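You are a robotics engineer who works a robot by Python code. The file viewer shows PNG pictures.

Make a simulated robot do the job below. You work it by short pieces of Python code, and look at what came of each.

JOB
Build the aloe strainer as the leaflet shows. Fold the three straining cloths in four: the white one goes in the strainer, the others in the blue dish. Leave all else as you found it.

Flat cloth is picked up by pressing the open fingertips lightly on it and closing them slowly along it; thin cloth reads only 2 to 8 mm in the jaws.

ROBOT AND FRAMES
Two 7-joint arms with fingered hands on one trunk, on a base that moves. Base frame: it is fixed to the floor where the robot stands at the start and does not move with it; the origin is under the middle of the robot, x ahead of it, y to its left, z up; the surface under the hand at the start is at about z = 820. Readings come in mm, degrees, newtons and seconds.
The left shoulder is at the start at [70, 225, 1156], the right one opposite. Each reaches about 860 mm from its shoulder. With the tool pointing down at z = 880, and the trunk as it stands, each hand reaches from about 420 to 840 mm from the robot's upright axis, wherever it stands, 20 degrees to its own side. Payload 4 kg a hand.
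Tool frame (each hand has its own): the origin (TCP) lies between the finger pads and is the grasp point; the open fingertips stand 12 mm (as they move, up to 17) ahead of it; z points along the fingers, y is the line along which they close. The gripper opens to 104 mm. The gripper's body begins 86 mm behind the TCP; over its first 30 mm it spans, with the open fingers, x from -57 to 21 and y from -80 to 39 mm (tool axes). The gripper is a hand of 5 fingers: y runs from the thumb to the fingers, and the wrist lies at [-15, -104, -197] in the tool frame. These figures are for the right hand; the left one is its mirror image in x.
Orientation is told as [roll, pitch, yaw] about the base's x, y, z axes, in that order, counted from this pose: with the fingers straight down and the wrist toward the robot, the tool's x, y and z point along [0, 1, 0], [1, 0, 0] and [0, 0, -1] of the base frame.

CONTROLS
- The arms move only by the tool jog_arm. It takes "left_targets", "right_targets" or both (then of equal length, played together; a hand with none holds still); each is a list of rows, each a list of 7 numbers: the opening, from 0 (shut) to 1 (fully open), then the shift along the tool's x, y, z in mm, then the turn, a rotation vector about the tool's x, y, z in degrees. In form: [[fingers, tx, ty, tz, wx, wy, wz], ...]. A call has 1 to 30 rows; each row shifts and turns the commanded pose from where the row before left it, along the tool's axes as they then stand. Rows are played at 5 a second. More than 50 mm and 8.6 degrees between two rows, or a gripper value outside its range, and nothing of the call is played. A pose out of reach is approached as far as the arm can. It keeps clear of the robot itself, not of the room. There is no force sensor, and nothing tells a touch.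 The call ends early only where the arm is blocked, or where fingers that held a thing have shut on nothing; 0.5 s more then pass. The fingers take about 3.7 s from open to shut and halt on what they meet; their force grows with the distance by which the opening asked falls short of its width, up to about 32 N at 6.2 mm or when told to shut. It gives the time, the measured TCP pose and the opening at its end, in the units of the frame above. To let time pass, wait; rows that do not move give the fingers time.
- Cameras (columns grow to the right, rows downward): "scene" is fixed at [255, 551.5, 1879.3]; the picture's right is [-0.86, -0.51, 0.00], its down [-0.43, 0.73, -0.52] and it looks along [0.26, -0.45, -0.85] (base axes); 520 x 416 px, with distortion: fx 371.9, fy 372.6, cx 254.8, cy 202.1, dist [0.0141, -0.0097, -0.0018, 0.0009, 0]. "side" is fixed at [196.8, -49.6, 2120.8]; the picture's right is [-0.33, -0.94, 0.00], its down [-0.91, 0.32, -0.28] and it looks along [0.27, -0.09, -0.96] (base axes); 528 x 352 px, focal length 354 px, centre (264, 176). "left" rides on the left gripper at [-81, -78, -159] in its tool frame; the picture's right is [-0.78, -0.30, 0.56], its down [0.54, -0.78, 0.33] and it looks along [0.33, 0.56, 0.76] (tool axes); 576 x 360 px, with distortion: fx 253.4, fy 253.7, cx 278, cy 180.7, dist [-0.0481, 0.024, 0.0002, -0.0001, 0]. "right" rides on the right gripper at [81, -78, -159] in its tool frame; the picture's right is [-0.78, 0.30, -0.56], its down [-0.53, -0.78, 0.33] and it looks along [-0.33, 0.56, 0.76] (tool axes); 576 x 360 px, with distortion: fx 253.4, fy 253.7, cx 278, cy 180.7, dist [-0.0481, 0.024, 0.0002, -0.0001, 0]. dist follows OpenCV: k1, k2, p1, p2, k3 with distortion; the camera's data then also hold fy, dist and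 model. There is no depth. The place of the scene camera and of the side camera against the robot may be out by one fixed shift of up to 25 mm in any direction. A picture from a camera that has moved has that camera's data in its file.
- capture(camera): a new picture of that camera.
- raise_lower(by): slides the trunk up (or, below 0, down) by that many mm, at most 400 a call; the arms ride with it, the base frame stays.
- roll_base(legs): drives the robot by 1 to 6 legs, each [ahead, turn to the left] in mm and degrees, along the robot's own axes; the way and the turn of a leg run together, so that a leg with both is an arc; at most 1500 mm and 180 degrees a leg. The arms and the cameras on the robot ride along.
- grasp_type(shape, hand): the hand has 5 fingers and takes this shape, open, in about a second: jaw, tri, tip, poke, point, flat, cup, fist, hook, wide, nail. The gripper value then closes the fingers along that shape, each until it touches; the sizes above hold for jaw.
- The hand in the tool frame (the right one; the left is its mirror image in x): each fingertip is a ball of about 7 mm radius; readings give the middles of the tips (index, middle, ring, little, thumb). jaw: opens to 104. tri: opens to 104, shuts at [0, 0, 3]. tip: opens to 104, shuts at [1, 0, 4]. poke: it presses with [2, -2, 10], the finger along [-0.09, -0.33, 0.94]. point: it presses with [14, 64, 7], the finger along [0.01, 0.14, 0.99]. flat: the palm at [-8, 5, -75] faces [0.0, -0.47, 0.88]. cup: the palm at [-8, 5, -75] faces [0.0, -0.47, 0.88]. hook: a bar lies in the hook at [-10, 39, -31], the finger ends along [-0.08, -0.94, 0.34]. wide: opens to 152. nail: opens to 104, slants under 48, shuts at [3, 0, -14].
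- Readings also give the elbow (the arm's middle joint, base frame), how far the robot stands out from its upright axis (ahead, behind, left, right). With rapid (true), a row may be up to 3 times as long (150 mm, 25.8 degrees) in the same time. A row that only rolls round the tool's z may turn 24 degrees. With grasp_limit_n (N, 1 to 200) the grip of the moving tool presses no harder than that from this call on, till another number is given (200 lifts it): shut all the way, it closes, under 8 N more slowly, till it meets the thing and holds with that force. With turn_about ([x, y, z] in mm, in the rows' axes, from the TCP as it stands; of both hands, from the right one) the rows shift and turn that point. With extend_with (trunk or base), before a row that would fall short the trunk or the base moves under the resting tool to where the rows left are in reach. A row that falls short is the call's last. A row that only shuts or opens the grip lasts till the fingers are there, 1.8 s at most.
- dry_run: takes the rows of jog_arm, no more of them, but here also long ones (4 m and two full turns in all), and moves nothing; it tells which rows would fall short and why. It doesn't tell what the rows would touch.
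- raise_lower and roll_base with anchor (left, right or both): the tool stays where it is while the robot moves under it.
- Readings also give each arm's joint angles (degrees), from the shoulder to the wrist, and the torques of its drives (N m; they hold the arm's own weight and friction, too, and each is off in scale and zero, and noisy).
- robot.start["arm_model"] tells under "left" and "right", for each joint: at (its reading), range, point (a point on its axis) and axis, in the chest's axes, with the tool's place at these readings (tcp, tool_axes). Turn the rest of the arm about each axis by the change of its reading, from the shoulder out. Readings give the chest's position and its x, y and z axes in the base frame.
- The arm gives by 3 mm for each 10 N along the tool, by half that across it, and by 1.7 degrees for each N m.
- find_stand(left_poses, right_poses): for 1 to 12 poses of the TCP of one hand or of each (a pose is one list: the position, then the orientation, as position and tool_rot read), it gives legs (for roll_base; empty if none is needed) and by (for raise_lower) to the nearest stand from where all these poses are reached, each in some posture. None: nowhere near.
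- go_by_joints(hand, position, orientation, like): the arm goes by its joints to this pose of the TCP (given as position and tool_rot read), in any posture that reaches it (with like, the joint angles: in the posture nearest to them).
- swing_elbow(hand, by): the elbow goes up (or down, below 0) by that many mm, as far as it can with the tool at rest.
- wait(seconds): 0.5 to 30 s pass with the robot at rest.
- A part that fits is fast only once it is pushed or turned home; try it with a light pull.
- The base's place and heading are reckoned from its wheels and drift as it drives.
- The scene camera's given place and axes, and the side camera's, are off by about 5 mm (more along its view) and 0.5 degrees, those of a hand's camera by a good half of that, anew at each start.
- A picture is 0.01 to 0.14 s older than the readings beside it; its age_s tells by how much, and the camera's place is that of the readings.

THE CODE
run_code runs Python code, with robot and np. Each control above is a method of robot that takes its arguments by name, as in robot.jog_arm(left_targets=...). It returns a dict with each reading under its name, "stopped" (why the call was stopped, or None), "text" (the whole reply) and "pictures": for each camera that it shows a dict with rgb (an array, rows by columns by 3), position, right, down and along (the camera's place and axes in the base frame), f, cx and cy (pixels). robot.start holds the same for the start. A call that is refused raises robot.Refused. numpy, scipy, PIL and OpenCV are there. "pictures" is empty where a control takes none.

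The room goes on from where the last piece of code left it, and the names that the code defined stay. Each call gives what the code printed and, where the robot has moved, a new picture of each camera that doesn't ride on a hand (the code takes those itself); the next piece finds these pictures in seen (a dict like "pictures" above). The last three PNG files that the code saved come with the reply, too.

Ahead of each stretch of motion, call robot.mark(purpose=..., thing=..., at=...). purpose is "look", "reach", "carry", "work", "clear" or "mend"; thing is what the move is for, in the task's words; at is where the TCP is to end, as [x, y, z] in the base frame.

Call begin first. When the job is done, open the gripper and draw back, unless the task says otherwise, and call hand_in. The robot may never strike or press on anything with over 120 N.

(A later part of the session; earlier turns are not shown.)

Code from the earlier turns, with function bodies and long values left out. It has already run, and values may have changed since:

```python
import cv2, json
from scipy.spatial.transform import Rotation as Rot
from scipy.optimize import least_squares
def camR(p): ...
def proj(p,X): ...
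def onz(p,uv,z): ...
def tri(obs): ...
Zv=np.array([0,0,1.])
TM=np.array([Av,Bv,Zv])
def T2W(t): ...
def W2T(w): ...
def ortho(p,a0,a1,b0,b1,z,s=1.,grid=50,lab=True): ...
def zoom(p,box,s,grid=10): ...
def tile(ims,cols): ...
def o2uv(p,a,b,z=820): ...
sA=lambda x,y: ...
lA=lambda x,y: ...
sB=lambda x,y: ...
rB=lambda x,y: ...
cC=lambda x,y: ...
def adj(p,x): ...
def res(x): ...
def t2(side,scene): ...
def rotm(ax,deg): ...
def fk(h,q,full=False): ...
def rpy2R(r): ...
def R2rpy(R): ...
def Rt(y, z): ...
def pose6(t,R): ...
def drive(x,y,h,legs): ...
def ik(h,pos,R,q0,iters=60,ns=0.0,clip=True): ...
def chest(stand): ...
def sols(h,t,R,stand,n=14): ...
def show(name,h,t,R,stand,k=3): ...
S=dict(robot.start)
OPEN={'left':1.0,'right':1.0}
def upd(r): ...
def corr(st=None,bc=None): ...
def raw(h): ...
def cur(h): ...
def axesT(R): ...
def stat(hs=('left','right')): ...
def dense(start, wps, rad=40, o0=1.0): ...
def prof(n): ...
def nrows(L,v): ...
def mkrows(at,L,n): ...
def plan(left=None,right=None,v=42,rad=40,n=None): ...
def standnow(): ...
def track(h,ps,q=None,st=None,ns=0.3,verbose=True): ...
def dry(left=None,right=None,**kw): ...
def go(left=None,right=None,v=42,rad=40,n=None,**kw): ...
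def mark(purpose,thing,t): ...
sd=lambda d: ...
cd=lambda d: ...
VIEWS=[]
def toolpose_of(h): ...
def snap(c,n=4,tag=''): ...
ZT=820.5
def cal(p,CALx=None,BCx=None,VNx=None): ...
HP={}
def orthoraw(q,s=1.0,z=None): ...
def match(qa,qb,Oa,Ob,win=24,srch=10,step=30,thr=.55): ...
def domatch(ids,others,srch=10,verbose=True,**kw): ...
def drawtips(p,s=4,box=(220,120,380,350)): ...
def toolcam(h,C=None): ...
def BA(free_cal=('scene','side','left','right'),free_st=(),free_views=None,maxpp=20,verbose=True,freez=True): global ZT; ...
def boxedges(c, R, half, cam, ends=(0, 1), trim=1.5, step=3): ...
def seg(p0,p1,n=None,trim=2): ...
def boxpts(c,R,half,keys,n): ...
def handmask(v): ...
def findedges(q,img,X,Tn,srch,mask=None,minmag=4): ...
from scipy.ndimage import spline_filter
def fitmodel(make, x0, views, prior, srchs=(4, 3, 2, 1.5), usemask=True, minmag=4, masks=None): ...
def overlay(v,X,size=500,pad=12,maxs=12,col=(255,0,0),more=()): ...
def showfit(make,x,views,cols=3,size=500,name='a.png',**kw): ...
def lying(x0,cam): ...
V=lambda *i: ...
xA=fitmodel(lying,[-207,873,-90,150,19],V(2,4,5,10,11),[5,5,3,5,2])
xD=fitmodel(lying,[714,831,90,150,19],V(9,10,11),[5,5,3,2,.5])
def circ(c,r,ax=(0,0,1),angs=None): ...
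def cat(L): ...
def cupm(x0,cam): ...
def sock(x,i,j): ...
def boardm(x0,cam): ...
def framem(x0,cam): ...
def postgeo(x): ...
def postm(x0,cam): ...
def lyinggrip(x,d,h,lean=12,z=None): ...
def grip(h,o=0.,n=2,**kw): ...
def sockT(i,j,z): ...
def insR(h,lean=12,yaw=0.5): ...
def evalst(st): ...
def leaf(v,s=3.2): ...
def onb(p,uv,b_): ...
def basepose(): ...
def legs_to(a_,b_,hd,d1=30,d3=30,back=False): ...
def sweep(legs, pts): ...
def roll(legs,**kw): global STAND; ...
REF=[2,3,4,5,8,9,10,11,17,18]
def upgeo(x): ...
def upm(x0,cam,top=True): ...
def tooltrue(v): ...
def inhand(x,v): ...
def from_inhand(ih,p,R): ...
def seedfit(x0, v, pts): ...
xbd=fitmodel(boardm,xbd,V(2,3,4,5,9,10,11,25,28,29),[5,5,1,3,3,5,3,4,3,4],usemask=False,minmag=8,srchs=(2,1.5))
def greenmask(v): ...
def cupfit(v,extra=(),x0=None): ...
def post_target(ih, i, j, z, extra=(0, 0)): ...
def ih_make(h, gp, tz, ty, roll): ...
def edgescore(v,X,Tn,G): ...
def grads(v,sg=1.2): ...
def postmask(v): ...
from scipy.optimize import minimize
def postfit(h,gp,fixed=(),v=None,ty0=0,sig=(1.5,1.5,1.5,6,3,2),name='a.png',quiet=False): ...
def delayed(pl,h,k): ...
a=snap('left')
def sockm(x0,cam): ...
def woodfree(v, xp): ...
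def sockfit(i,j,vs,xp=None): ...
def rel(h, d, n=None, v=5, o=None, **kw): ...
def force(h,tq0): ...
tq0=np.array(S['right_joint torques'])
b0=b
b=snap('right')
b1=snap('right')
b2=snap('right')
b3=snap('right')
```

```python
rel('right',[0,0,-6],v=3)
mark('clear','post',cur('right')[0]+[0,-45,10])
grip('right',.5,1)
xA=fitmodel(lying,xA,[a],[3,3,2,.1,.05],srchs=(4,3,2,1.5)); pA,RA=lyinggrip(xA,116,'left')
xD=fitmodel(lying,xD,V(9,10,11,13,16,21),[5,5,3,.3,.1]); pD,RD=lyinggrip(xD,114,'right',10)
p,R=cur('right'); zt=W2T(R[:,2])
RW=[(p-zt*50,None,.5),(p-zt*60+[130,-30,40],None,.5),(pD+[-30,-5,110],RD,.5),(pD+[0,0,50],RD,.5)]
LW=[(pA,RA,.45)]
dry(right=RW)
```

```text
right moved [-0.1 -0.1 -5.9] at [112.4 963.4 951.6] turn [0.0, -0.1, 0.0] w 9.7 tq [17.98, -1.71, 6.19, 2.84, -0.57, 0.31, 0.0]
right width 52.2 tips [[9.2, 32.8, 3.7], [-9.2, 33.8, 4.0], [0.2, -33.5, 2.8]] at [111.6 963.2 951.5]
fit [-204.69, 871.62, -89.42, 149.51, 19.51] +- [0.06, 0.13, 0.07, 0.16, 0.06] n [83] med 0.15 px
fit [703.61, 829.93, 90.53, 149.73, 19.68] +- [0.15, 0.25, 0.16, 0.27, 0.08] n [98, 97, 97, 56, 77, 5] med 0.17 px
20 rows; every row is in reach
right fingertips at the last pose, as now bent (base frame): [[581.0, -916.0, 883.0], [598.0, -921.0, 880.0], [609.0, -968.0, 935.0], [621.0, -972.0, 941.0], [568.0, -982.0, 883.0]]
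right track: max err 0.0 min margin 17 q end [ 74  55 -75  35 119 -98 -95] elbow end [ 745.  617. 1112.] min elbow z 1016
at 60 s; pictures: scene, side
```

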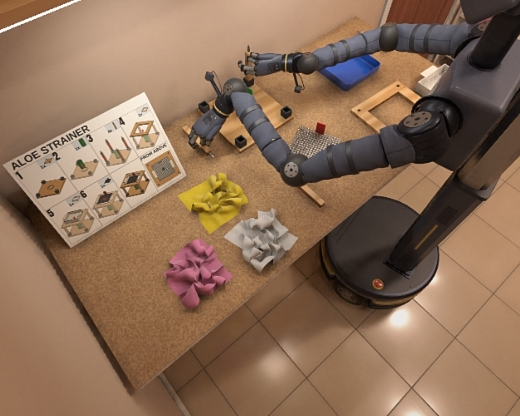

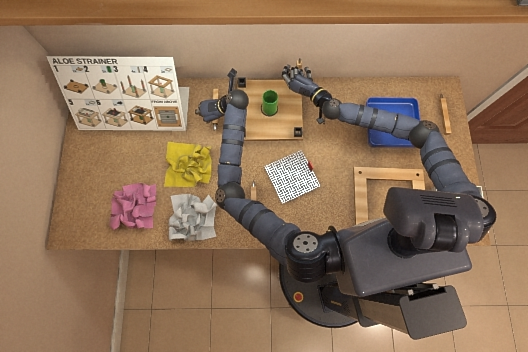

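```python
def both(left=None,right=None,dl=0,dr=0,vl=42,vr=42,rad=40,**kw):
    # each hand on its own timing; dl/dr rows of delay
    R_={};E={}
    for h,w,d,v in (('left',left,dl,vl),('right',right,dr,vr)):
        if w:
            rows,ps=plan(**{h:w},v=v,rad=rad)[h]; R_[h]=[[OPEN[h],0,0,0,0,0,0]]*d+rows; E[h]=ps[-1]
    n=max(len(r) for r in R_.values())
    for h in R_: R_[h]=R_[h]+[[R_[h][-1][0],0,0,0,0,0,0]]*(n-len(R_[h]))
    for i in range(0,n,30):
        r=upd(robot.jog_arm(**{h+'_targets':R_[h][i:i+30] for h in R_},**kw))
        for h in R_: OPEN[h]=R_[h][min(i+29,n-1)][0]
        if r.get('stopped'): break
    for h in R_:
        p,R=cur(h); print(h,'at',p,'off',p-E[h][0],'ang %.1f'%np.degrees(Rot.from_matrix(R@E[h][1].T).magnitude()),'w',S[h+'_width'],'q',np.round(S[h+'_joint angles']).astype(int).tolist(),'elb',np.round(W2T(S[h+'_elbow'])).tolist())
    return r
mark('reach','post',pD)
both(left=LW,right=RW,dl=10,vl=15,rad=22)
a=snap('left');b=snap('right');s1=snap('side');s2=snap('scene')
domatch([a['id'],b['id']],REF,verbose=False);BA(free_cal=(),freez=False,free_st=(1,),free_views=[28,29,40,a['id'],b['id']])
xA2=fitmodel(lying,xA,[a],[3,3,2,.1,.05],srchs=(4,3,2,1.5))
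xD2=fitmodel(lying,xD,[b],[3,3,2,.1,.05],srchs=(4,3,2,1.5))
tile([overlay(a,lying(xA2,W2T(cal(a)['position']))(xA2)[0],600),overlay(b,lying(xD2,W2T(cal(b)['position']))(xD2)[0],600)],2).save('a.png')
```

```text
left at [-204.2  830.6  834.8] off [ 0.1 -0.1  0.4] ang 0.2 w 46.4 q [52, 31, -41, 65, 12, -90, 97] elb [-110.0, 462.0, 997.0]
right at [703.4 868.7 885.7] off [ 0.1 -0.3  1.3] ang 0.2 w 52.2 q [82, 56, -96, 36, 132, -94, -97] elb [749.0, 608.0, 1133.0]
cost 43 n 287 med 0.13 90% 0.30 ZT 819.91 +-1.00
stand 1 [6.21, -4.52, 0.45]
 view 29 [-0.15, 1.05, -0.06, 0.03, -0.05, 0.04]
 view 40 [-0.02, -1.06, -0.2, 0.06, -0.0, 0.01]
 view 62 [-0.05, -1.39, -0.1, 0.09, -0.01, 0.02]
 view 63 [0.4, 0.11, -0.13, -0.0, -0.04, -0.01]
fit [-204.6, 871.56, -89.42, 149.51, 19.51] +- [0.06, 0.11, 0.08, 0.1, 0.04] n [66] med 0.13 px
fit [704.85, 829.82, 90.27, 149.69, 19.27] +- [0.05, 0.11, 0.06, 0.11, 0.08] n [80] med 0.10 px
at 65 s; pictures: scene, side, a.png
```

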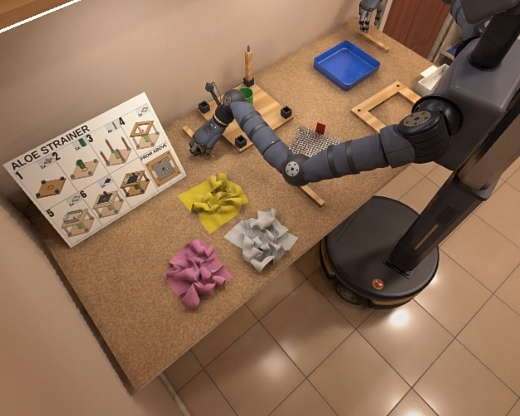

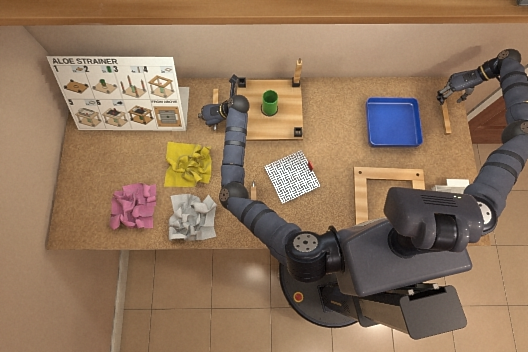

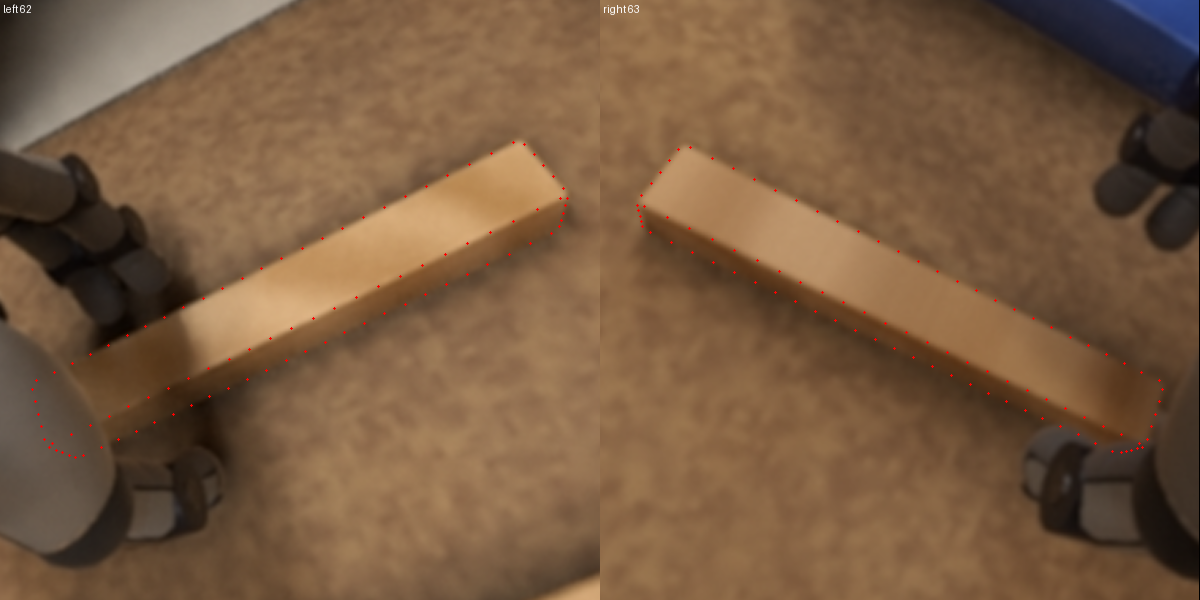

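```python
pD,RD=lyinggrip(xD2,114,'right',10)
rows=plan(right=[(pD,RD,.45)],v=15)['right'][0]
upd(robot.jog_arm(left_targets=[[0,0,0,0,0,0,0]]*len(rows),right_targets=rows,grasp_limit_n=14)); OPEN['left']=0;OPEN['right']=.45
stat()
b=snap('right'); xD3=fitmodel(lying,xD2,[b],[3,3,2,.1,.05],srchs=(4,3,2,1.5))
if np.abs(xD3-xD2)[:3].max()<2: grip('right',0,1)
print(S['left_width'],S['left_fingertips'])
a=snap('left');b=snap('right');s1=snap('side');s2=snap('scene')
xA3=fitmodel(lying,xA2+[3,0,0,0,0],[a],[5,2,4,.1,.02],srchs=(5,3,2,1.5));xD3=fitmodel(lying,xD2+[3,0,0,0,0],[b],[5,2,4,.1,.02],srchs=(5,3,2,1.5))
tile([overlay(a,lying(xA3,W2T(cal(a)['position']))(xA3)[0],600),overlay(b,lying(xD3,W2T(cal(b)['position']))(xD3)[0],600)],2).save('a.png')
def u_from_lying(h,x,v):
    p,R=tooltrue(v); u=np.array([cd(x[2]),sd(x[2]),0]); foot=np.r_[x[:2],ZT+10]-75*u
    f=R.T@T2W(foot-p); ax=R.T@T2W(u); upv=R.T@Zv
    def r(w):
        ih=ih_make(h,w[:3],*w[3:]); return np.r_[ih[0]-f,100*(ih[1][:,2]-ax),100*(ih[1][:,1]+upv)]
    s=least_squares(r,np.zeros(6)); print('u',s.x,s.cost); return s.x
uA=u_from_lying('left',xA3,a);uD=u_from_lying('right',xD3,b)
```

```text
left T [-203.6  830.3  834.6] xyz [[0.011, -0.977, -0.211], [-1.0, -0.011, 0.002], [-0.004, 0.211, -0.977]] w 11.9 q [52, 31, -41, 65, 12, -90, 97] elb [-111.0, 462.0, 997.0]
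right T [705.1 869.3 834.3] xyz [[0.009, -0.986, 0.168], [-1.0, -0.01, -0.002], [0.003, -0.168, -0.986]] w 47.5 q [75, 52, -93, 28, 133, -92, -103] elb [731.0, 618.0, 1105.0]
t 66.9 chest [120.1, -390.9, 1163.0] base [120.4, -386.9, -7.1]
fit [705.59, 829.52, 90.18, 149.69, 19.28] +- [0.05, 0.11, 0.07, 0.1, 0.04] n [59] med 0.11 px
right width 15.1 tips [[8.2, 12.7, 3.2], [-8.1, 11.5, 3.1], [0.1, -16.7, 1.6]] at [705.  869.2 834.2]
11.9 [[-9.3, 10.8, 5.0], [8.0, 12.6, 3.4], [24.7, -3.9, -65.6], [36.5, -4.8, -69.9], [-0.5, -18.1, 3.0]]
fit [-201.82, 871.32, -90.21, 149.51, 19.5] +- [0.06, 0.11, 0.09, 0.1, 0.02] n [61] med 0.13 px
fit [707.66, 829.34, 89.45, 149.69, 19.27] +- [0.05, 0.11, 0.08, 0.1, 0.02] n [55] med 0.09 px
u [-0.  -3.2  5.   0.8  0.1  0.2] 9.902921032954788e-28
u [-2.8 -3.   3.8  1.1  2.2  0.4] 3.6293378376756766e-28
at 69 s; pictures: scene, side, a.png
```

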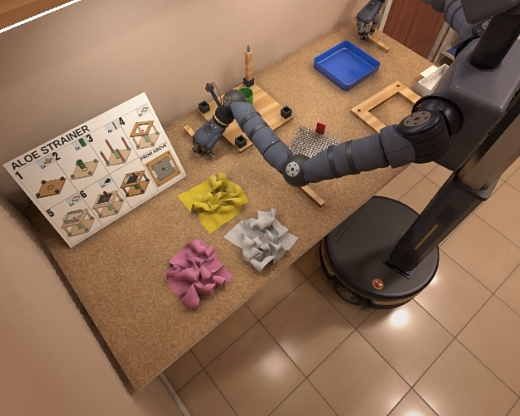

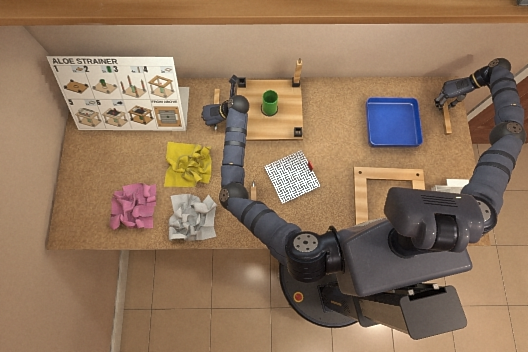

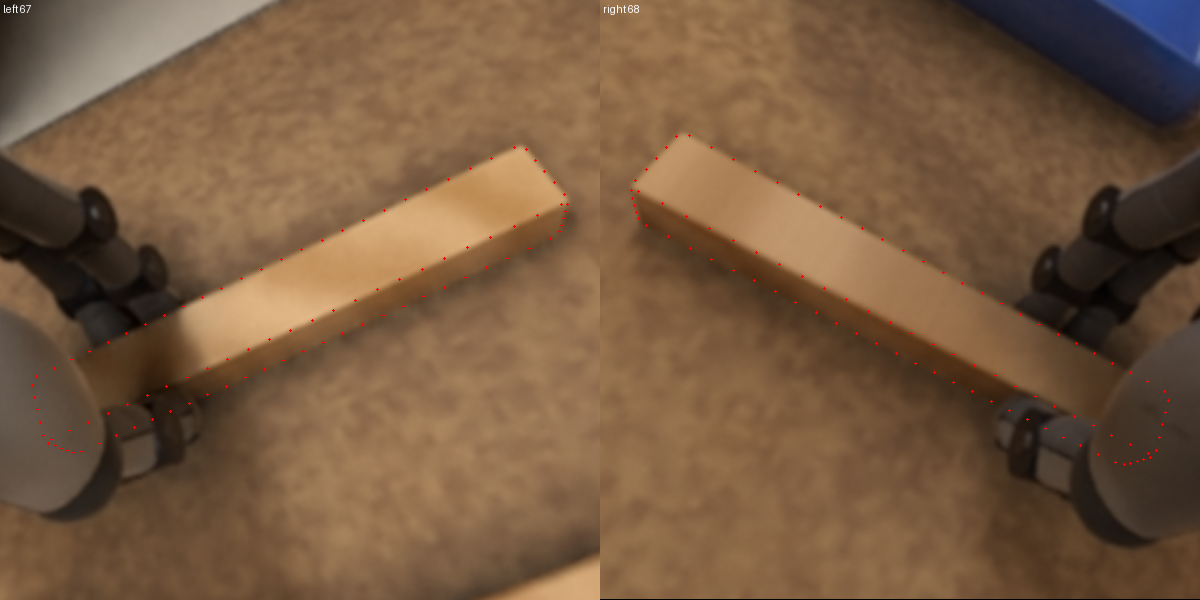

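```python
ihA=ih_make('left',uA[:3],*uA[3:]); ihD=ih_make('right',uD[:3],*uD[3:])
ptA,RtA=post_target(ihA,-1,1,882); ptD,RtD=post_target(ihD,1,-1,882)
pl_,Rl_=cur('left');pr_,Rr_=cur('right')
Rmid=Rt([0,.7,.7],[0,.7,-.7])
LW=[(pl_+[0,0,60],None),(np.array([-170,845,1010]),Rmid),(ptA+[-15,-30,45],RtA),(ptA+[0,0,15],RtA),(ptA,RtA)]
RW=[(pr_+[-5,-10,65],None),(np.array([330,790,1050]),RtD),(ptD+[0,0,35],RtD),(ptD,RtD)]
dry(left=LW); dry(right=RW)
for h,w in(('left',LW),('right',RW)):
    ps=plan(**{h:w})[h][1]; o=track(h,ps,verbose=False); ih_=ihA if h=='left' else ihD
    for (p,R,_),(q,err,m,e,wr) in list(zip(ps[1:],o))[::3]: print(h,'foot',np.round(p+W2T(R@ih_[0])),'cam',np.round(p+W2T(R@HP[h])),'wr',np.round(wr),'elb',np.round(e),np.round(q))
```

```text
30 rows; every row is in reach
left fingertips at the last pose, as now bent (base frame): [[935.0, -238.0, 988.0], [937.0, -239.0, 1006.0], [883.0, -203.0, 1037.0], [881.0, -201.0, 1050.0], [945.0, -210.0, 997.0]]
left track: max err 0.0 min margin 21 q end [ 71  42 -72  51 -23  42  11] elbow end [-157.  465. 1084.] min elbow z 1004
22 rows; every row is in reach
right fingertips at the last pose, as now bent (base frame): [[673.0, -345.0, 987.0], [675.0, -345.0, 1003.0], [611.0, -342.0, 1031.0], [607.0, -341.0, 1044.0], [663.0, -372.0, 996.0]]
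right track: max err 0.0 min margin 5 q end [ 49   8 -75 113 -20 -72 -20] elbow end [509. 617. 950.] min elbow z 950
left foot [-200.  947.  848.] cam [-125.  876. 1025.] wr [ -99.  775. 1043.] elb [-115.  467. 1004.] [ 53.  32. -42.  67.  13. -92.  97.]
left foot [-172.  946.  912.] cam [ -95.  849. 1075.] wr [ -88.  743. 1084.] elb [-146.  444. 1024.] [ 55.  40. -46.  80.  16. -90.  93.]
left foot [-128.  934.  942.] cam [ -63.  797. 1080.] wr [ -90.  695. 1080.] elb [-176.  400. 1030.] [ 51.  48. -48.  92.  14. -74.  86.]
left foot [-91. 912. 965.] cam [ -54.  744. 1077.] wr [-114.  656. 1074.] elb [-196.  359. 1040.] [ 47.  56. -47.  98.  12. -54.  77.]
left foot [-65. 882. 980.] cam [ -70.  698. 1070.] wr [-155.  635. 1073.] elb [-211.  329. 1058.] [ 45.  63. -47.  97.  16. -29.  64.]
left foot [-54. 864. 975.] cam [ -90.  677. 1052.] wr [-186.  638. 1072.] elb [-218.  330. 1083.] [ 54.  66. -58.  92.  23.  -8.  46.]
left foot [-58. 872. 950.] cam [-103.  685. 1020.] wr [-194.  659. 1068.] elb [-216.  351. 1096.] [ 63.  64. -69.  86.  16.   5.  35.]
left foot [-73. 888. 931.] cam [-129.  702.  998.] wr [-203.  685. 1072.] elb [-210.  377. 1105.] [ 70.  60. -76.  78.   3.  17.  30.]
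left foot [-96. 912. 924.] cam [-163.  730.  991.] wr [-212.  716. 1084.] elb [-199.  406. 1108.] [ 73.  55. -77.  69. -12.  30.  24.]
left foot [-107.  952.  912.] cam [-181.  774.  983.] wr [-208.  756. 1084.] elb [-174.  448. 1102.] [ 74.  46. -75.  57. -22.  40.  15.]
right foot [705. 753. 848.] cam [ 783.  815. 1024.] wr [ 807.  916. 1044.] elb [ 743.  619. 1110.] [ 75.  54. -87.  34. 128. -93. -99.]
right foot [652. 739. 891.] cam [ 729.  764. 1076.] wr [ 754.  858. 1118.] elb [ 808.  552. 1132.] [ 73.  71. -75.  73. 121. -79. -82.]
right foot [561. 741. 889.] cam [ 638.  694. 1069.] wr [ 662.  766. 1143.] elb [ 834.  507. 1140.] [ 66.  80. -67. 106. 107. -52. -69.]
right foot [470. 757. 897.] cam [ 547.  645. 1046.] wr [ 571.  683. 1141.] elb [ 831.  513. 1131.] [ 62.  78. -64. 127.  66. -38. -38.]
right foot [379. 781. 919.] cam [ 456.  621. 1014.] wr [ 480.  621. 1118.] elb [ 783.  567. 1073.] [ 54.  62. -62. 139.  18. -51. -15.]
right foot [273. 783. 931.] cam [351. 608. 994.] wr [ 375.  587. 1095.] elb [ 669.  622. 1000.] [ 52.  37. -66. 135.  -5. -68. -20.]
right foot [153. 759. 920.] cam [231. 584. 983.] wr [ 255.  564. 1084.] elb [535. 634. 970.] [ 52.  13. -72. 121. -13. -75. -22.]
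right foot [118. 752. 882.] cam [196. 577. 945.] wr [ 220.  557. 1046.] elb [509. 617. 950.] [ 49.   8. -75. 113. -20. -72. -20.]
at 69 s; pictures: scene, side
```

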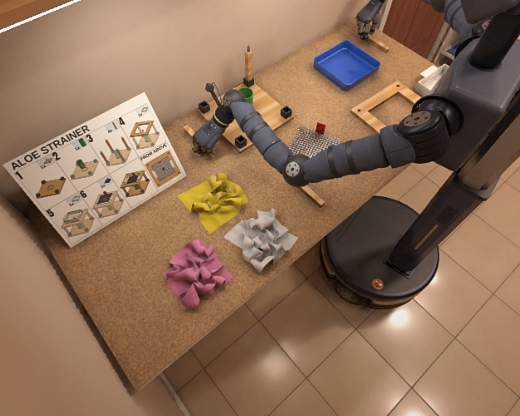

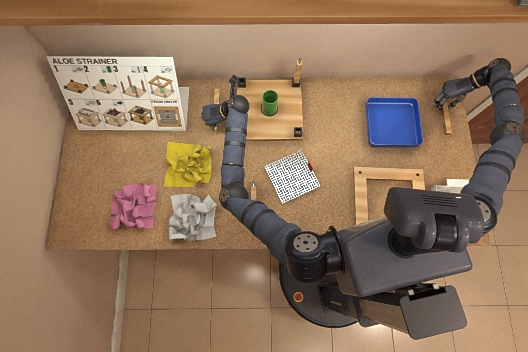

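```python
LW=[(pl_+[0,0,60],None),(np.array([-180,845,1012]),Rmid),(ptA+[-15,-30,45],RtA),(ptA+[0,0,15],RtA),(ptA,RtA)]
RW=[(pr_+[-5,-10,70],None),(np.array([330,825,1060]),RtD),(ptD+[10,5,45],RtD),(ptD,RtD)]
mark('carry','post',ptA-[0,0,44])
both(left=LW,right=RW,vl=44,vr=40,dr=2)
s1=snap('side');s2=snap('scene')
print([S['left_fingertips'][k] for k in(0,1,4)],[S['right_fingertips'][k] for k in(0,1,4)])
xpA,ihA,uA2,a=postfit('left',uA[:3],[s1,s2],ty0=uA[4],name='a.png')
xpD,ihD,uD2,b=postfit('right',uD[:3],[s1,s2],ty0=uD[4],name='b.png')
```

```text
left at [-98.1 963.2 998.2] off [-1.4  1.6 -0.9] ang 0.4 w 11.9 q [76, 42, -82, 51, -12, 40, 6] elb [-161.0, 464.0, 1101.0]
right at [114.3 751.1 996.2] off [-0.6  3.   0.3] ang 0.3 w 14.0 q [70, 10, -94, 113, -12, -78, 2] elb [507.0, 668.0, 1051.0]
[[-9.9, 11.1, 5.1], [9.1, 11.9, 5.3], [-0.5, -18.1, 3.0]] [[8.2, 12.7, 3.2], [-8.8, 13.1, 4.0], [-0.1, -17.0, 2.9]]
fit [-2.26, -0.83, 9.91, -1.13, 4.09, 2.95] +- [0.32, 0.29, 0.7, 0.14, 0.3, 0.37] n [70, 17, 27] med 0.19 px
  post foot [-94.2 978.6 878. ] tilt a,b, yaw [-2.1 -3.7  4. ]
fit [-2.61, -3.11, 2.25, 1.48, 1.39, -2.84] +- [0.13, 0.12, 0.26, 0.1, 0.18, 0.28] n [66, 26, 55] med 0.17 px
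  post foot [116.9 755.  882.3] tilt a,b, yaw [ 0.2 -0.5 -3. ]
at 76 s; pictures: scene, side, a.png, b.png
```

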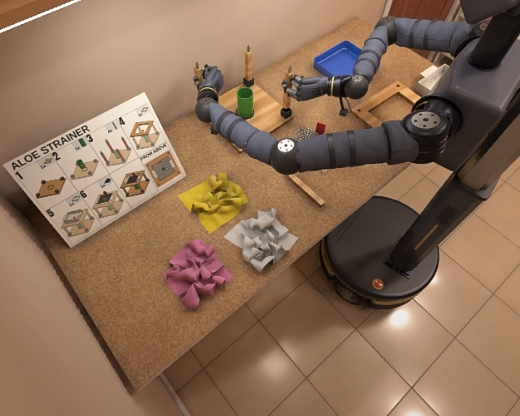

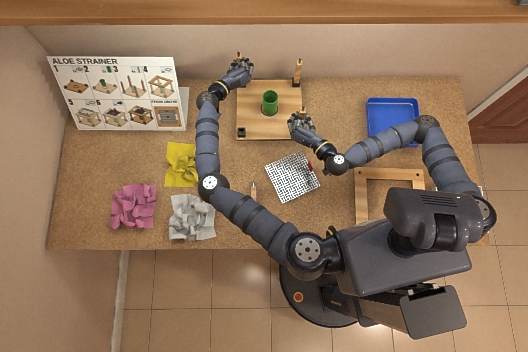

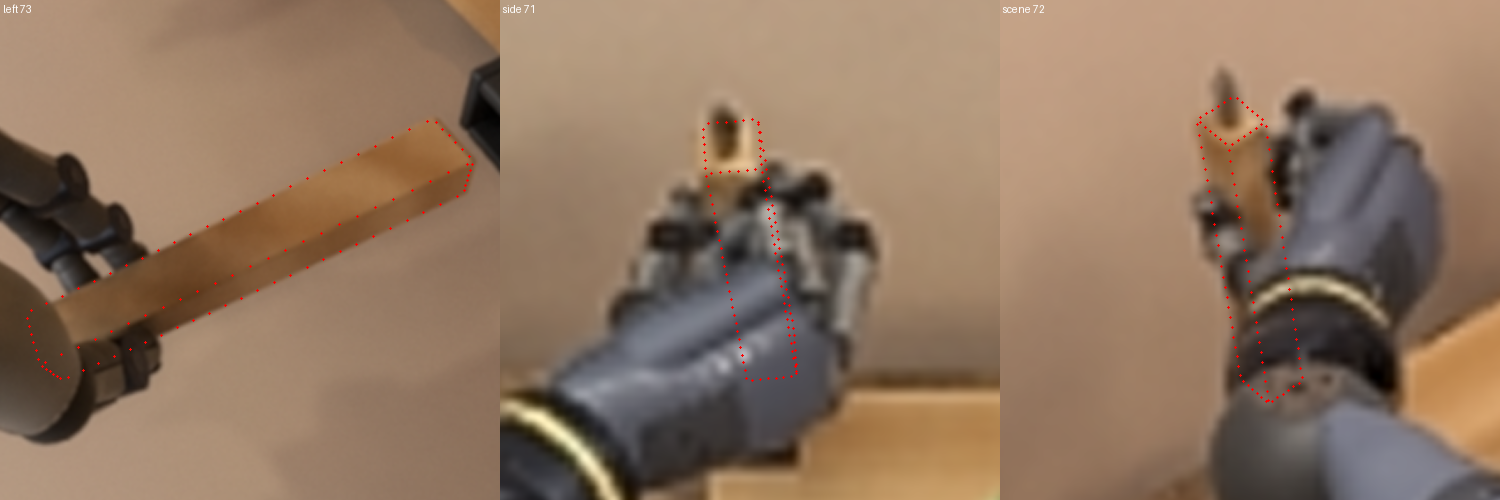

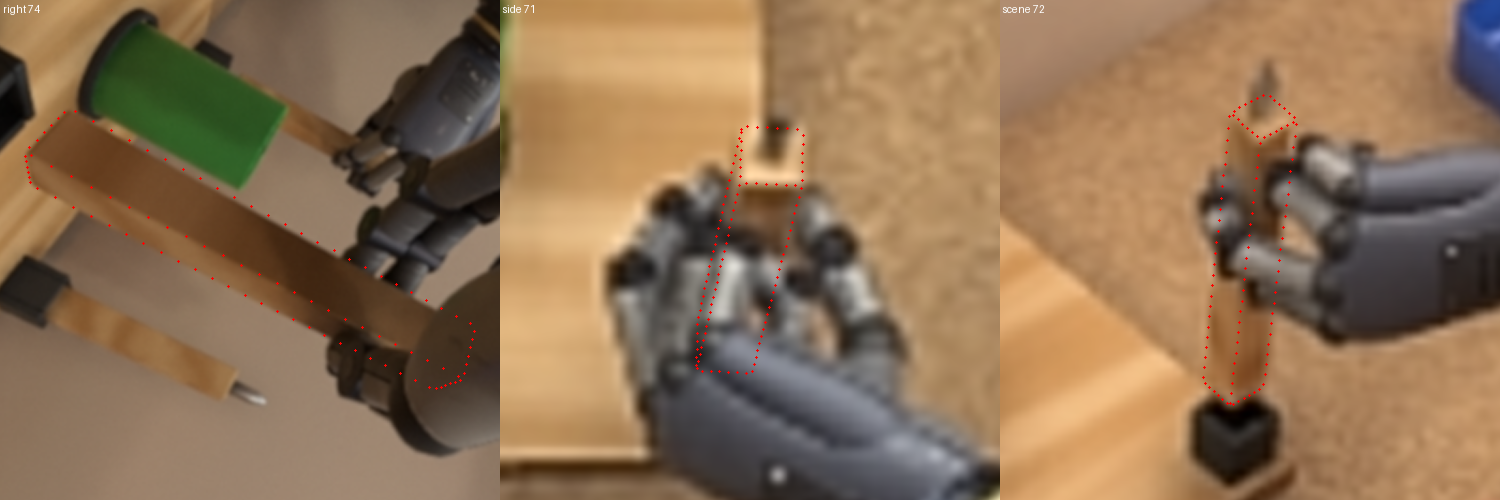

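```python
def upm2(x0,cam):
    keys=list(boxedges(*upgeo(x0),cam))
    def f(x,w=9.8):
        c,R,hf=upgeo(x); return boxpts(c,R,np.array([w,w,75-(10-w)]),keys,(6,6,25))
    return f
def postfit(h,u0,fixed=(),v=None,sig=(.8,.8,.6,3,1,1.5),name='a.png',size=500,extra_masks={}):
    v=v or snap(h); p,R=tooltrue(v); G=grads(v); cam=W2T(cal(v)['position'])
    X=lambda u:from_inhand(ih_make(h,u[:3],*u[3:6]),p,R)
    u0=np.array(u0[:6],float); sig=np.array(sig,float); best=None
    for tz in np.arange(-6,6.1,3):
        u=u0.copy();u[3]+=tz; f=upm2(X(u),cam)
        r=minimize(lambda w:-edgescore(v,*f(X(u0+w*sig),9.6),G)+1.5*(w**2).sum(),(u-u0)/sig,method='Powell',options=dict(maxfev=400,xtol=.02))
        if best is None or r.fun<best.fun: best=r
    u1=np.r_[u0+best.x*sig,9.6]; vs=[v]+list(fixed); qs=[cal(w) for w in vs]
    imgs=[np.stack([spline_filter(w['rgb'][...,c].astype(float)) for c in range(3)],-1) for w in vs]; ms=[postmask(w)|extra_masks.get(w['id'],False) for w in vs]
    u=u1
    for sr in (2,1.5,1.5):
        fs=[upm2(X(u),W2T(q['position'])) for q in qs]
        ws=lambda y,k:(y[6] if k==0 else 9.9)
        E=[findedges(q,im,*f(X(u),ws(u,k)),sr if k==0 else 1.2,m,2.5) for k,(f,q,im,m) in enumerate(zip(fs,qs,imgs,ms))]
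        def res(y):
            r=[(y[:6]-u0)/sig,[(y[6]-9.6)/.4]]
            for k,(f,q,(t,n,ok,w)) in enumerate(zip(fs,qs,E)):
                e=(((proj(q,T2W(f(X(y),ws(y,k))[0]))-t)*n).sum(1)*w)[ok]/.25
                r.append(np.sign(e)*np.sqrt(np.log1p(e*e))*.5)
            return np.concatenate(r)
        s=least_squares(res,u,x_scale='jac'); u=s.x
    x=X(u); print(h,'u',np.round(u,2).tolist(),'n',[int(e[2].sum()) for e in E]); print('  post foot',x[:3],'tilt a,b, yaw',np.round(x[3:],2).tolist())
    tile([overlay(w,upm2(x,W2T(cal(w)['position']))(x)[0],size,more=[(x[:3]+upgeo(x)[1][:,2]*178)[None]]) for w in vs],min(4,len(vs))).save(name)
    return x,ih_make(h,u[:3],*u[3:6]),u,v
def occl(v,*polys):
    m=np.zeros(v['rgb'].shape[:2],np.uint8)
    for X in polys: cv2.fillConvexPoly(m,cv2.convexHull(proj(cal(v),T2W(X)).round().astype(np.int32)),1)
    return cv2.dilate(m,np.ones((5,5),np.uint8))>0
cupX=np.vstack([circ(np.r_[xbd[:2],z],29)[0] for z in (838,934)])
xpA,ihA,uA2,a=postfit('left',uA,[s1,s2,b],v=a,name='a.png',size=420,extra_masks={b['id']:occl(b,cupX)})
xpD,ihD,uD2,b=postfit('right',uD,[s1,s2],v=b,name='b.png')
def sockray(i,j,v,xp):
    xs=sockfit(i,j,[v],xp); c=W2T(cal(v)['position']); t=sockT(i,j,866.5); d=xs[:3]-c; d/=np.linalg.norm(d)
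    e=c+d*((t-c)@d)-t; print('  socket',t,'seen off by',e); return e
eA=sockray(-1,1,a,xpA); eD=sockray(1,-1,b,xpD)
tile([zoom(VIEWS[67],(270,160,470,290),4,0),zoom(a,(270,160,470,290),4,0)],2).save('c.png')
```

```text
left u [-0.72, -2.74, 5.1, 0.01, 1.05, 2.67, 9.45] n [69, 5, 24, 24]
  post foot [-98.2 968.  880.2] tilt a,b, yaw [-1.0, -0.66, 3.49]
right u [-2.2, -3.31, 3.23, 1.47, 1.86, -3.23, 9.43] n [69, 26, 54]
  post foot [117.1 754.9 881.8] tilt a,b, yaw [0.17, -0.06, -3.38]
fit [-100.9, 960.29, 870.45, 0.49, 28.63, 28.55] +- [0.29, 0.72, 0.38, 0.1, 0.16, 0.3] n [60] med 0.07 px
  socket [-99.9 966.4 866.5] seen off by [ 1.5 -0.1  1.1]
fit [120.59, 748.33, 869.14, 0.49, 28.77, 28.73] +- [0.27, 0.66, 0.37, 0.1, 0.15, 0.29] n [60] med 0.08 px
  socket [117.8 752.4 866.5] seen off by [0.8 0.5 0.4]
at 76 s; pictures: a.png, b.png, c.png
```

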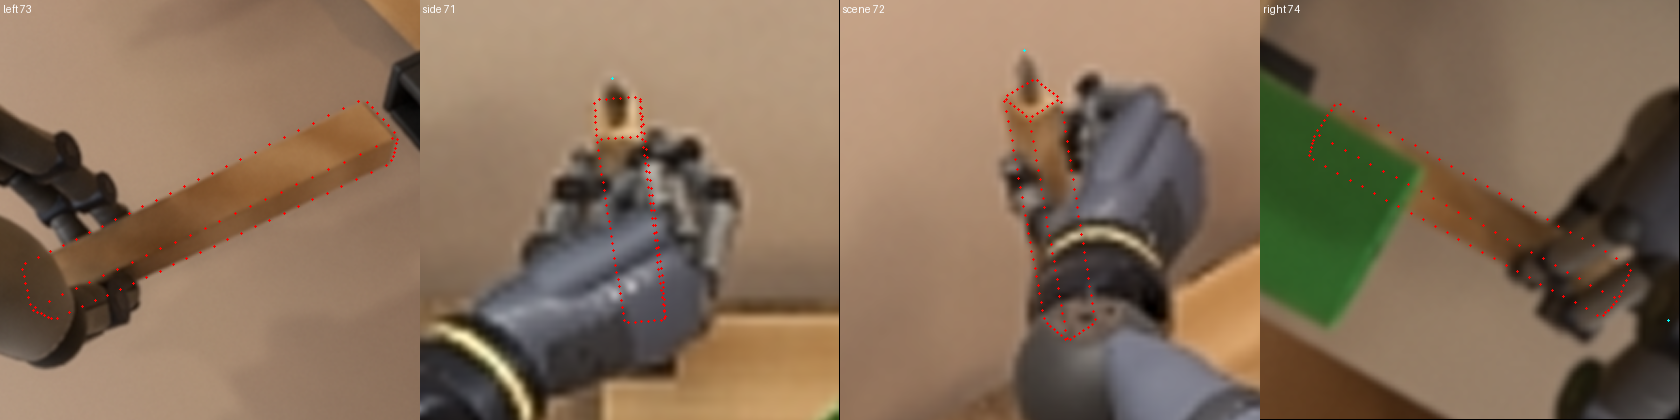

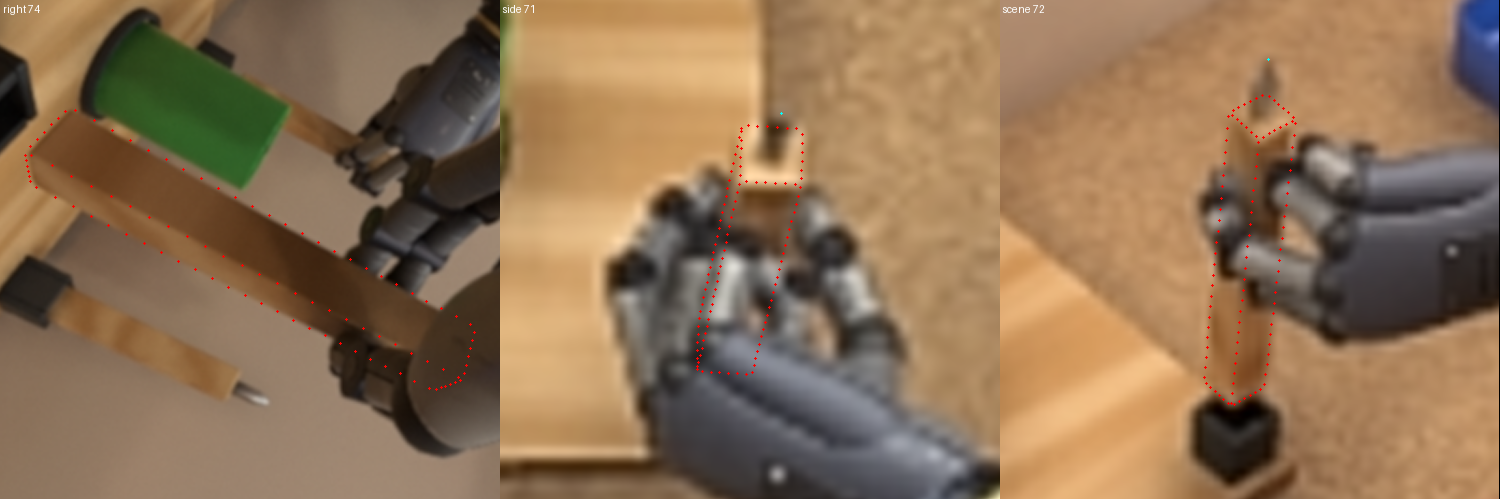

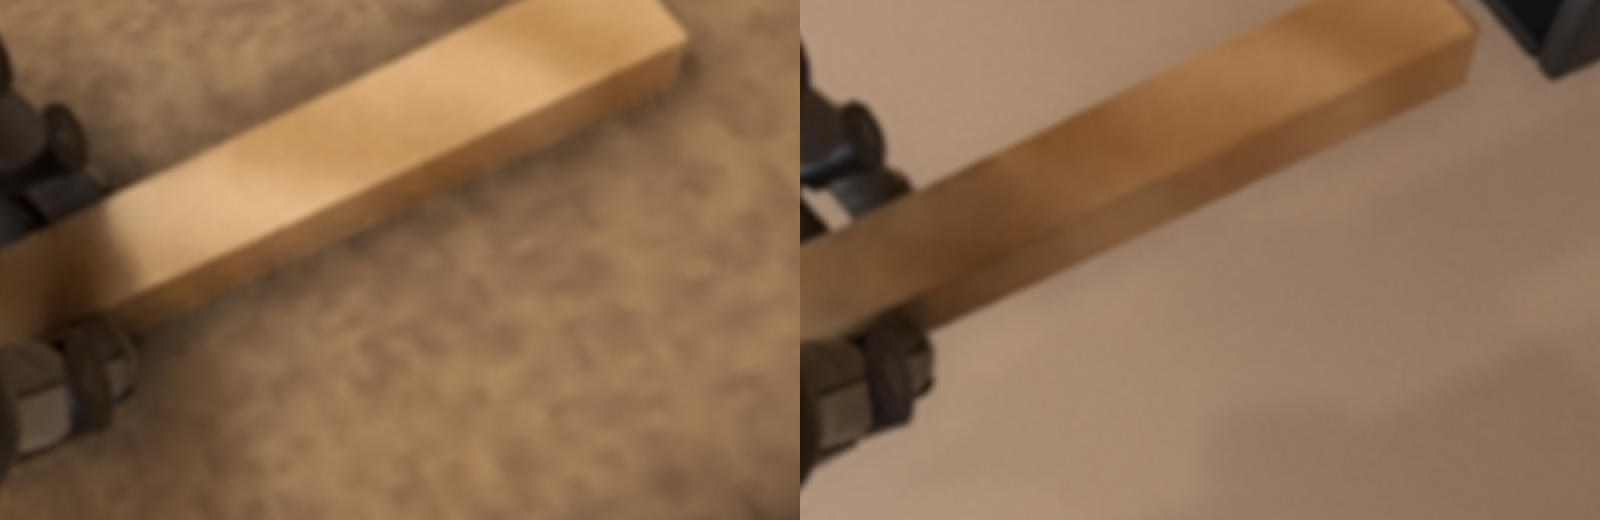

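```python
def half(h,u,u_old): 
    w=np.array(u[:6]); w[5]=(u[5]+u_old[5])/2; return ih_make(h,w[:3],*w[3:])
ihA=half('left',uA2,uA); ihD=half('right',uD2,uD)
ptA,RtA=post_target(ihA,-1,1,871.5,(1.7,.6)); ptD,RtD=post_target(ihD,1,-1,871.5,(.7,.4))
mark('work','post',ptA-[0,0,33])
go(left=[(ptA,RtA)],right=[(ptD,RtD)],v=8)
s1=snap('side');s2=snap('scene');b=snap('right')
xpA,ihA_,uA3,a=postfit('left',uA2,[s1,s2,b],name='a.png',size=420,extra_masks={b['id']:occl(b,cupX)},sig=(.5,.5,.4,2,.6,1))
xpD,ihD_,uD3,b=postfit('right',uD2,[s1,s2],v=b,name='b.png',sig=(.5,.5,.4,2,.6,1))
eA=sockray(-1,1,a,xpA); eD=sockray(1,-1,b,xpD); sockfit(1,-1,[s2],xpD)
def footzoom(v,xp,s=10,r=36):
    c=proj(cal(v),T2W(xp[:3]-[0,0,8])); return zoom(v,(c[0]-r,c[1]-r,c[0]+r,c[1]+r),s,0)
tile([footzoom(a,xpA),footzoom(b,xpD)],2).save('c.png')
```

```text
left at [-95.8 961.9 990.4] off [-0.3 -0.2  1. ] ang 0.3 w 11.5 q [75, 41, -82, 49, -12, 43, 6]
right at [114.8 748.9 985.7] off [-0.7 -0.2 -0.1] ang 0.4 w 14.0 q [70, 11, -96, 113, -13, -76, 4]
left u [-0.78, -2.89, 5.1, 1.24, 1.23, 2.55, 9.46] n [56, 8, 27, 17]
  post foot [-100.7  966.3  872. ] tilt a,b, yaw [1.24, -0.42, 1.33]
right u [-2.23, -3.67, 3.04, 0.81, 1.75, -3.09, 9.39] n [59, 22, 53]
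  post foot [119.  752.9 871.2] tilt a,b, yaw [-0.52, -0.21, -1.35]
fit [-101.22, 960.62, 869.75, 0.49, 28.77, 28.34] +- [0.42, 0.94, 0.53, 0.1, 0.22, 0.33] n [47] med 0.05 px
  socket [-99.9 966.4 866.5] seen off by [ 1.1 -0.1  0.8]
fit [120.26, 748.41, 868.12, 0.49, 28.83, 28.61] +- [0.4, 0.87, 0.5, 0.1, 0.22, 0.3] n [47] med 0.06 px
  socket [117.8 752.4 866.5] seen off by [ 0.5  0.2 -0.1]
fit [117.94, 751.95, 866.49, 0.5, 29.02, 28.54] +- [0.51, 0.48, 0.3, 0.1, 0.94, 0.85] n [34] med 0.06 px
at 77 s; pictures: scene, side, a.png, b.png, c.png
```

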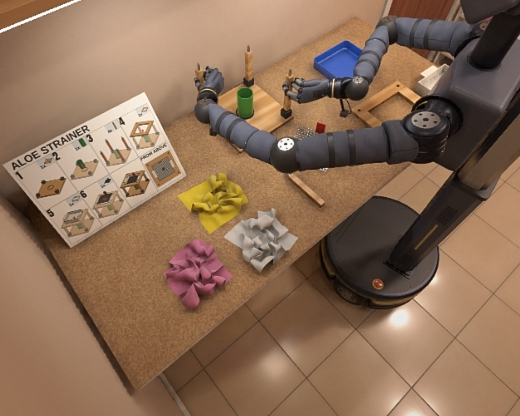

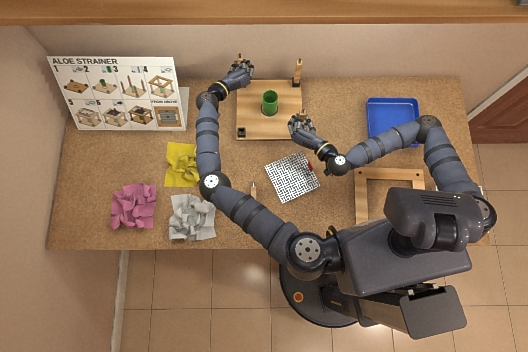

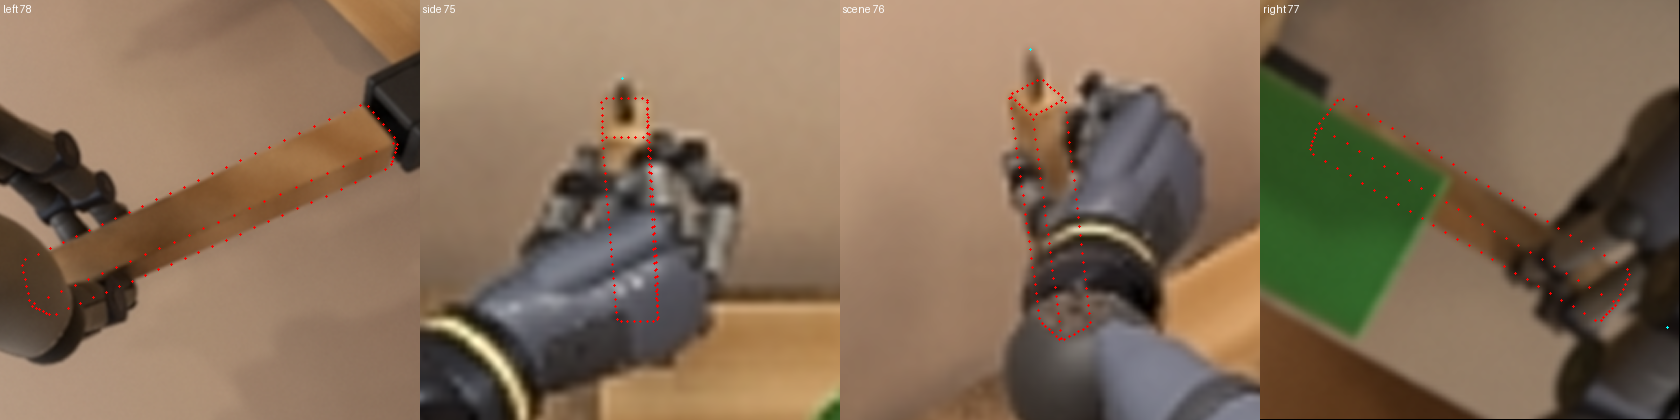

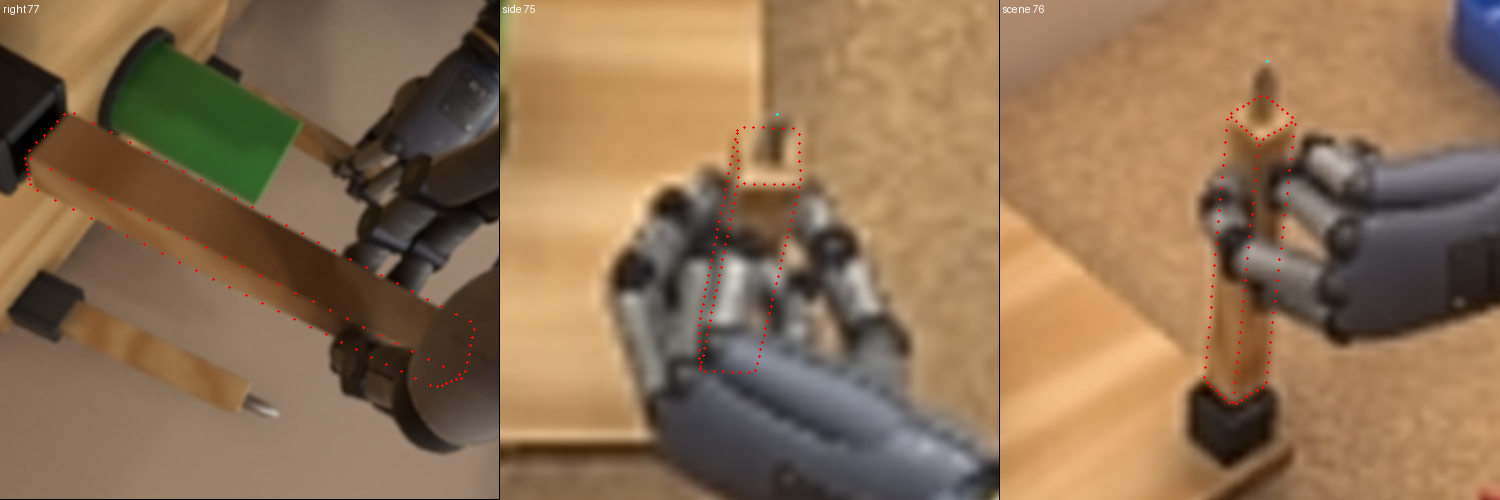

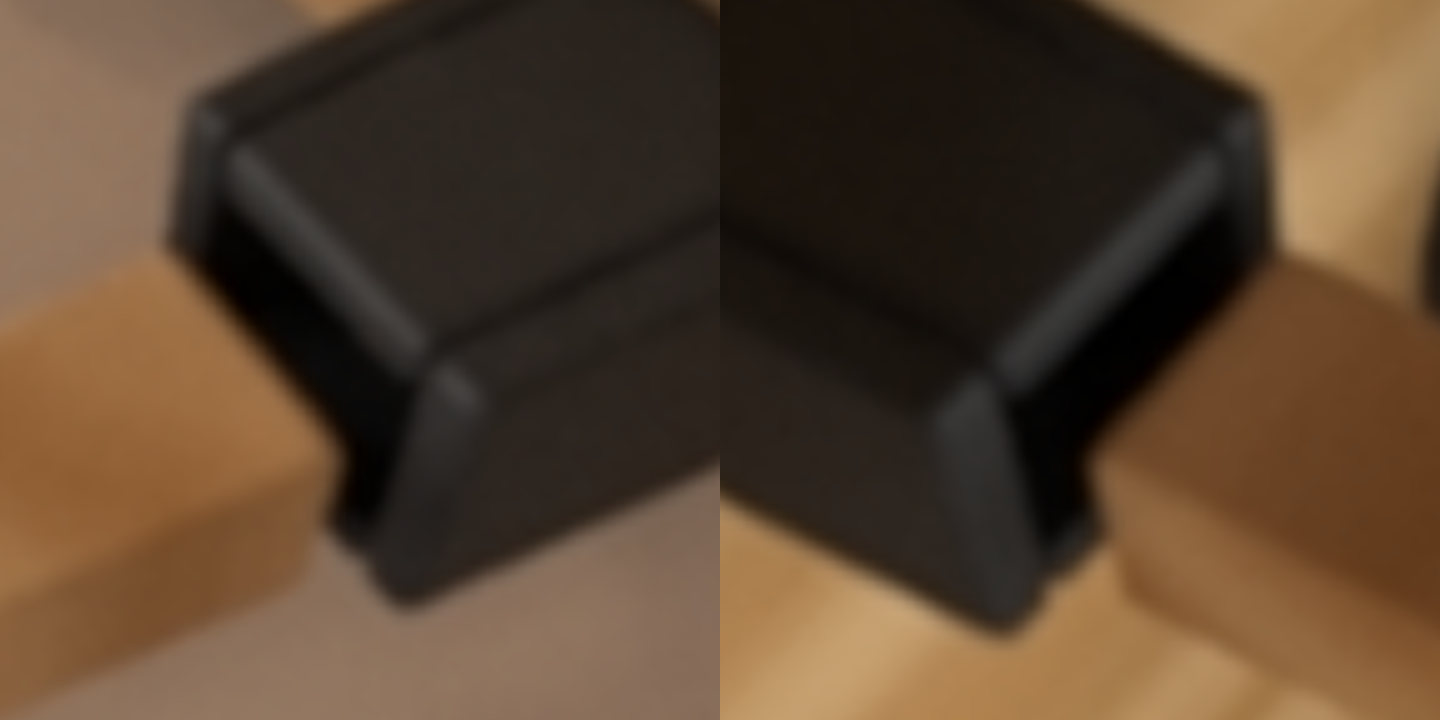

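```python
def insrows(h,xp,want,dz,untilt=1.0):
    p,R=cur(h); Rc=TM.T@rotm([0,1,0],-xp[3]*untilt)@rotm([1,0,0],xp[4]*untilt)@TM
    foot=p+W2T(Rc@T2W(xp[:3]-p)); d=np.r_[np.array(want)-foot[:2],0]; R2=Rc@R
    rows=[[0]+list(R.T@T2W(d+[0,0,-dz[0]]))+list(Rot.from_matrix(R.T@R2).as_rotvec(degrees=True))]
    rows+=[[0]+list(R2.T@T2W([0,0,-z]))+[0,0,0] for z in dz[1:]]
    return [[float(v) for v in r] for r in rows]
tqL=np.array(S['left_joint torques']);tqR=np.array(S['right_joint torques'])
dz=(1,2,2.5,3,3)
upd(robot.jog_arm(left_targets=insrows('left',xpA,(-98.9,966.5),dz,.8),right_targets=insrows('right',xpD,(118.3,752.5),dz,.5)))
stat(); print(force('left',tqL),force('right',tqR))
a=snap('left');b=snap('right')
xa=from_inhand(ihA_,*tooltrue(a));xd=from_inhand(ihD_,*tooltrue(b)); print(xa,xd)
tile([overlay(v,upm(x,W2T(cal(v)['position']))(x)[0],750,pad=20,maxs=16) for v,x in ((a,xa),(b,xd))],2).save('a.png')
```

```text
left T [-95.3 963.  978.6] xyz [[-0.008, 0.234, 0.972], [1.0, -0.017, 0.012], [0.019, 0.972, -0.233]] w 11.5 q [74, 40, -82, 47, -12, 44, 5] elb [-153.0, 471.0, 1094.0]
right T [114.9 748.9 974.4] xyz [[0.026, -0.176, -0.984], [-0.999, -0.039, -0.019], [-0.035, 0.984, -0.177]] w 14.0 q [69, 12, -96, 112, -14, -75, 5] elb [516.0, 665.0, 1043.0]
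t 78.3 chest [120.7, -390.2, 1162.9] base [120.4, -386.9, -7.1]
[-0.2 -4.3  0.9] [-2.2  1.4 -0.3]
[-98.6 966.1 860.3   0.4   0.2   1.3] [118.9 752.5 860.   -0.4  -0.   -1. ]
at 78 s; pictures: scene, side, a.png
```

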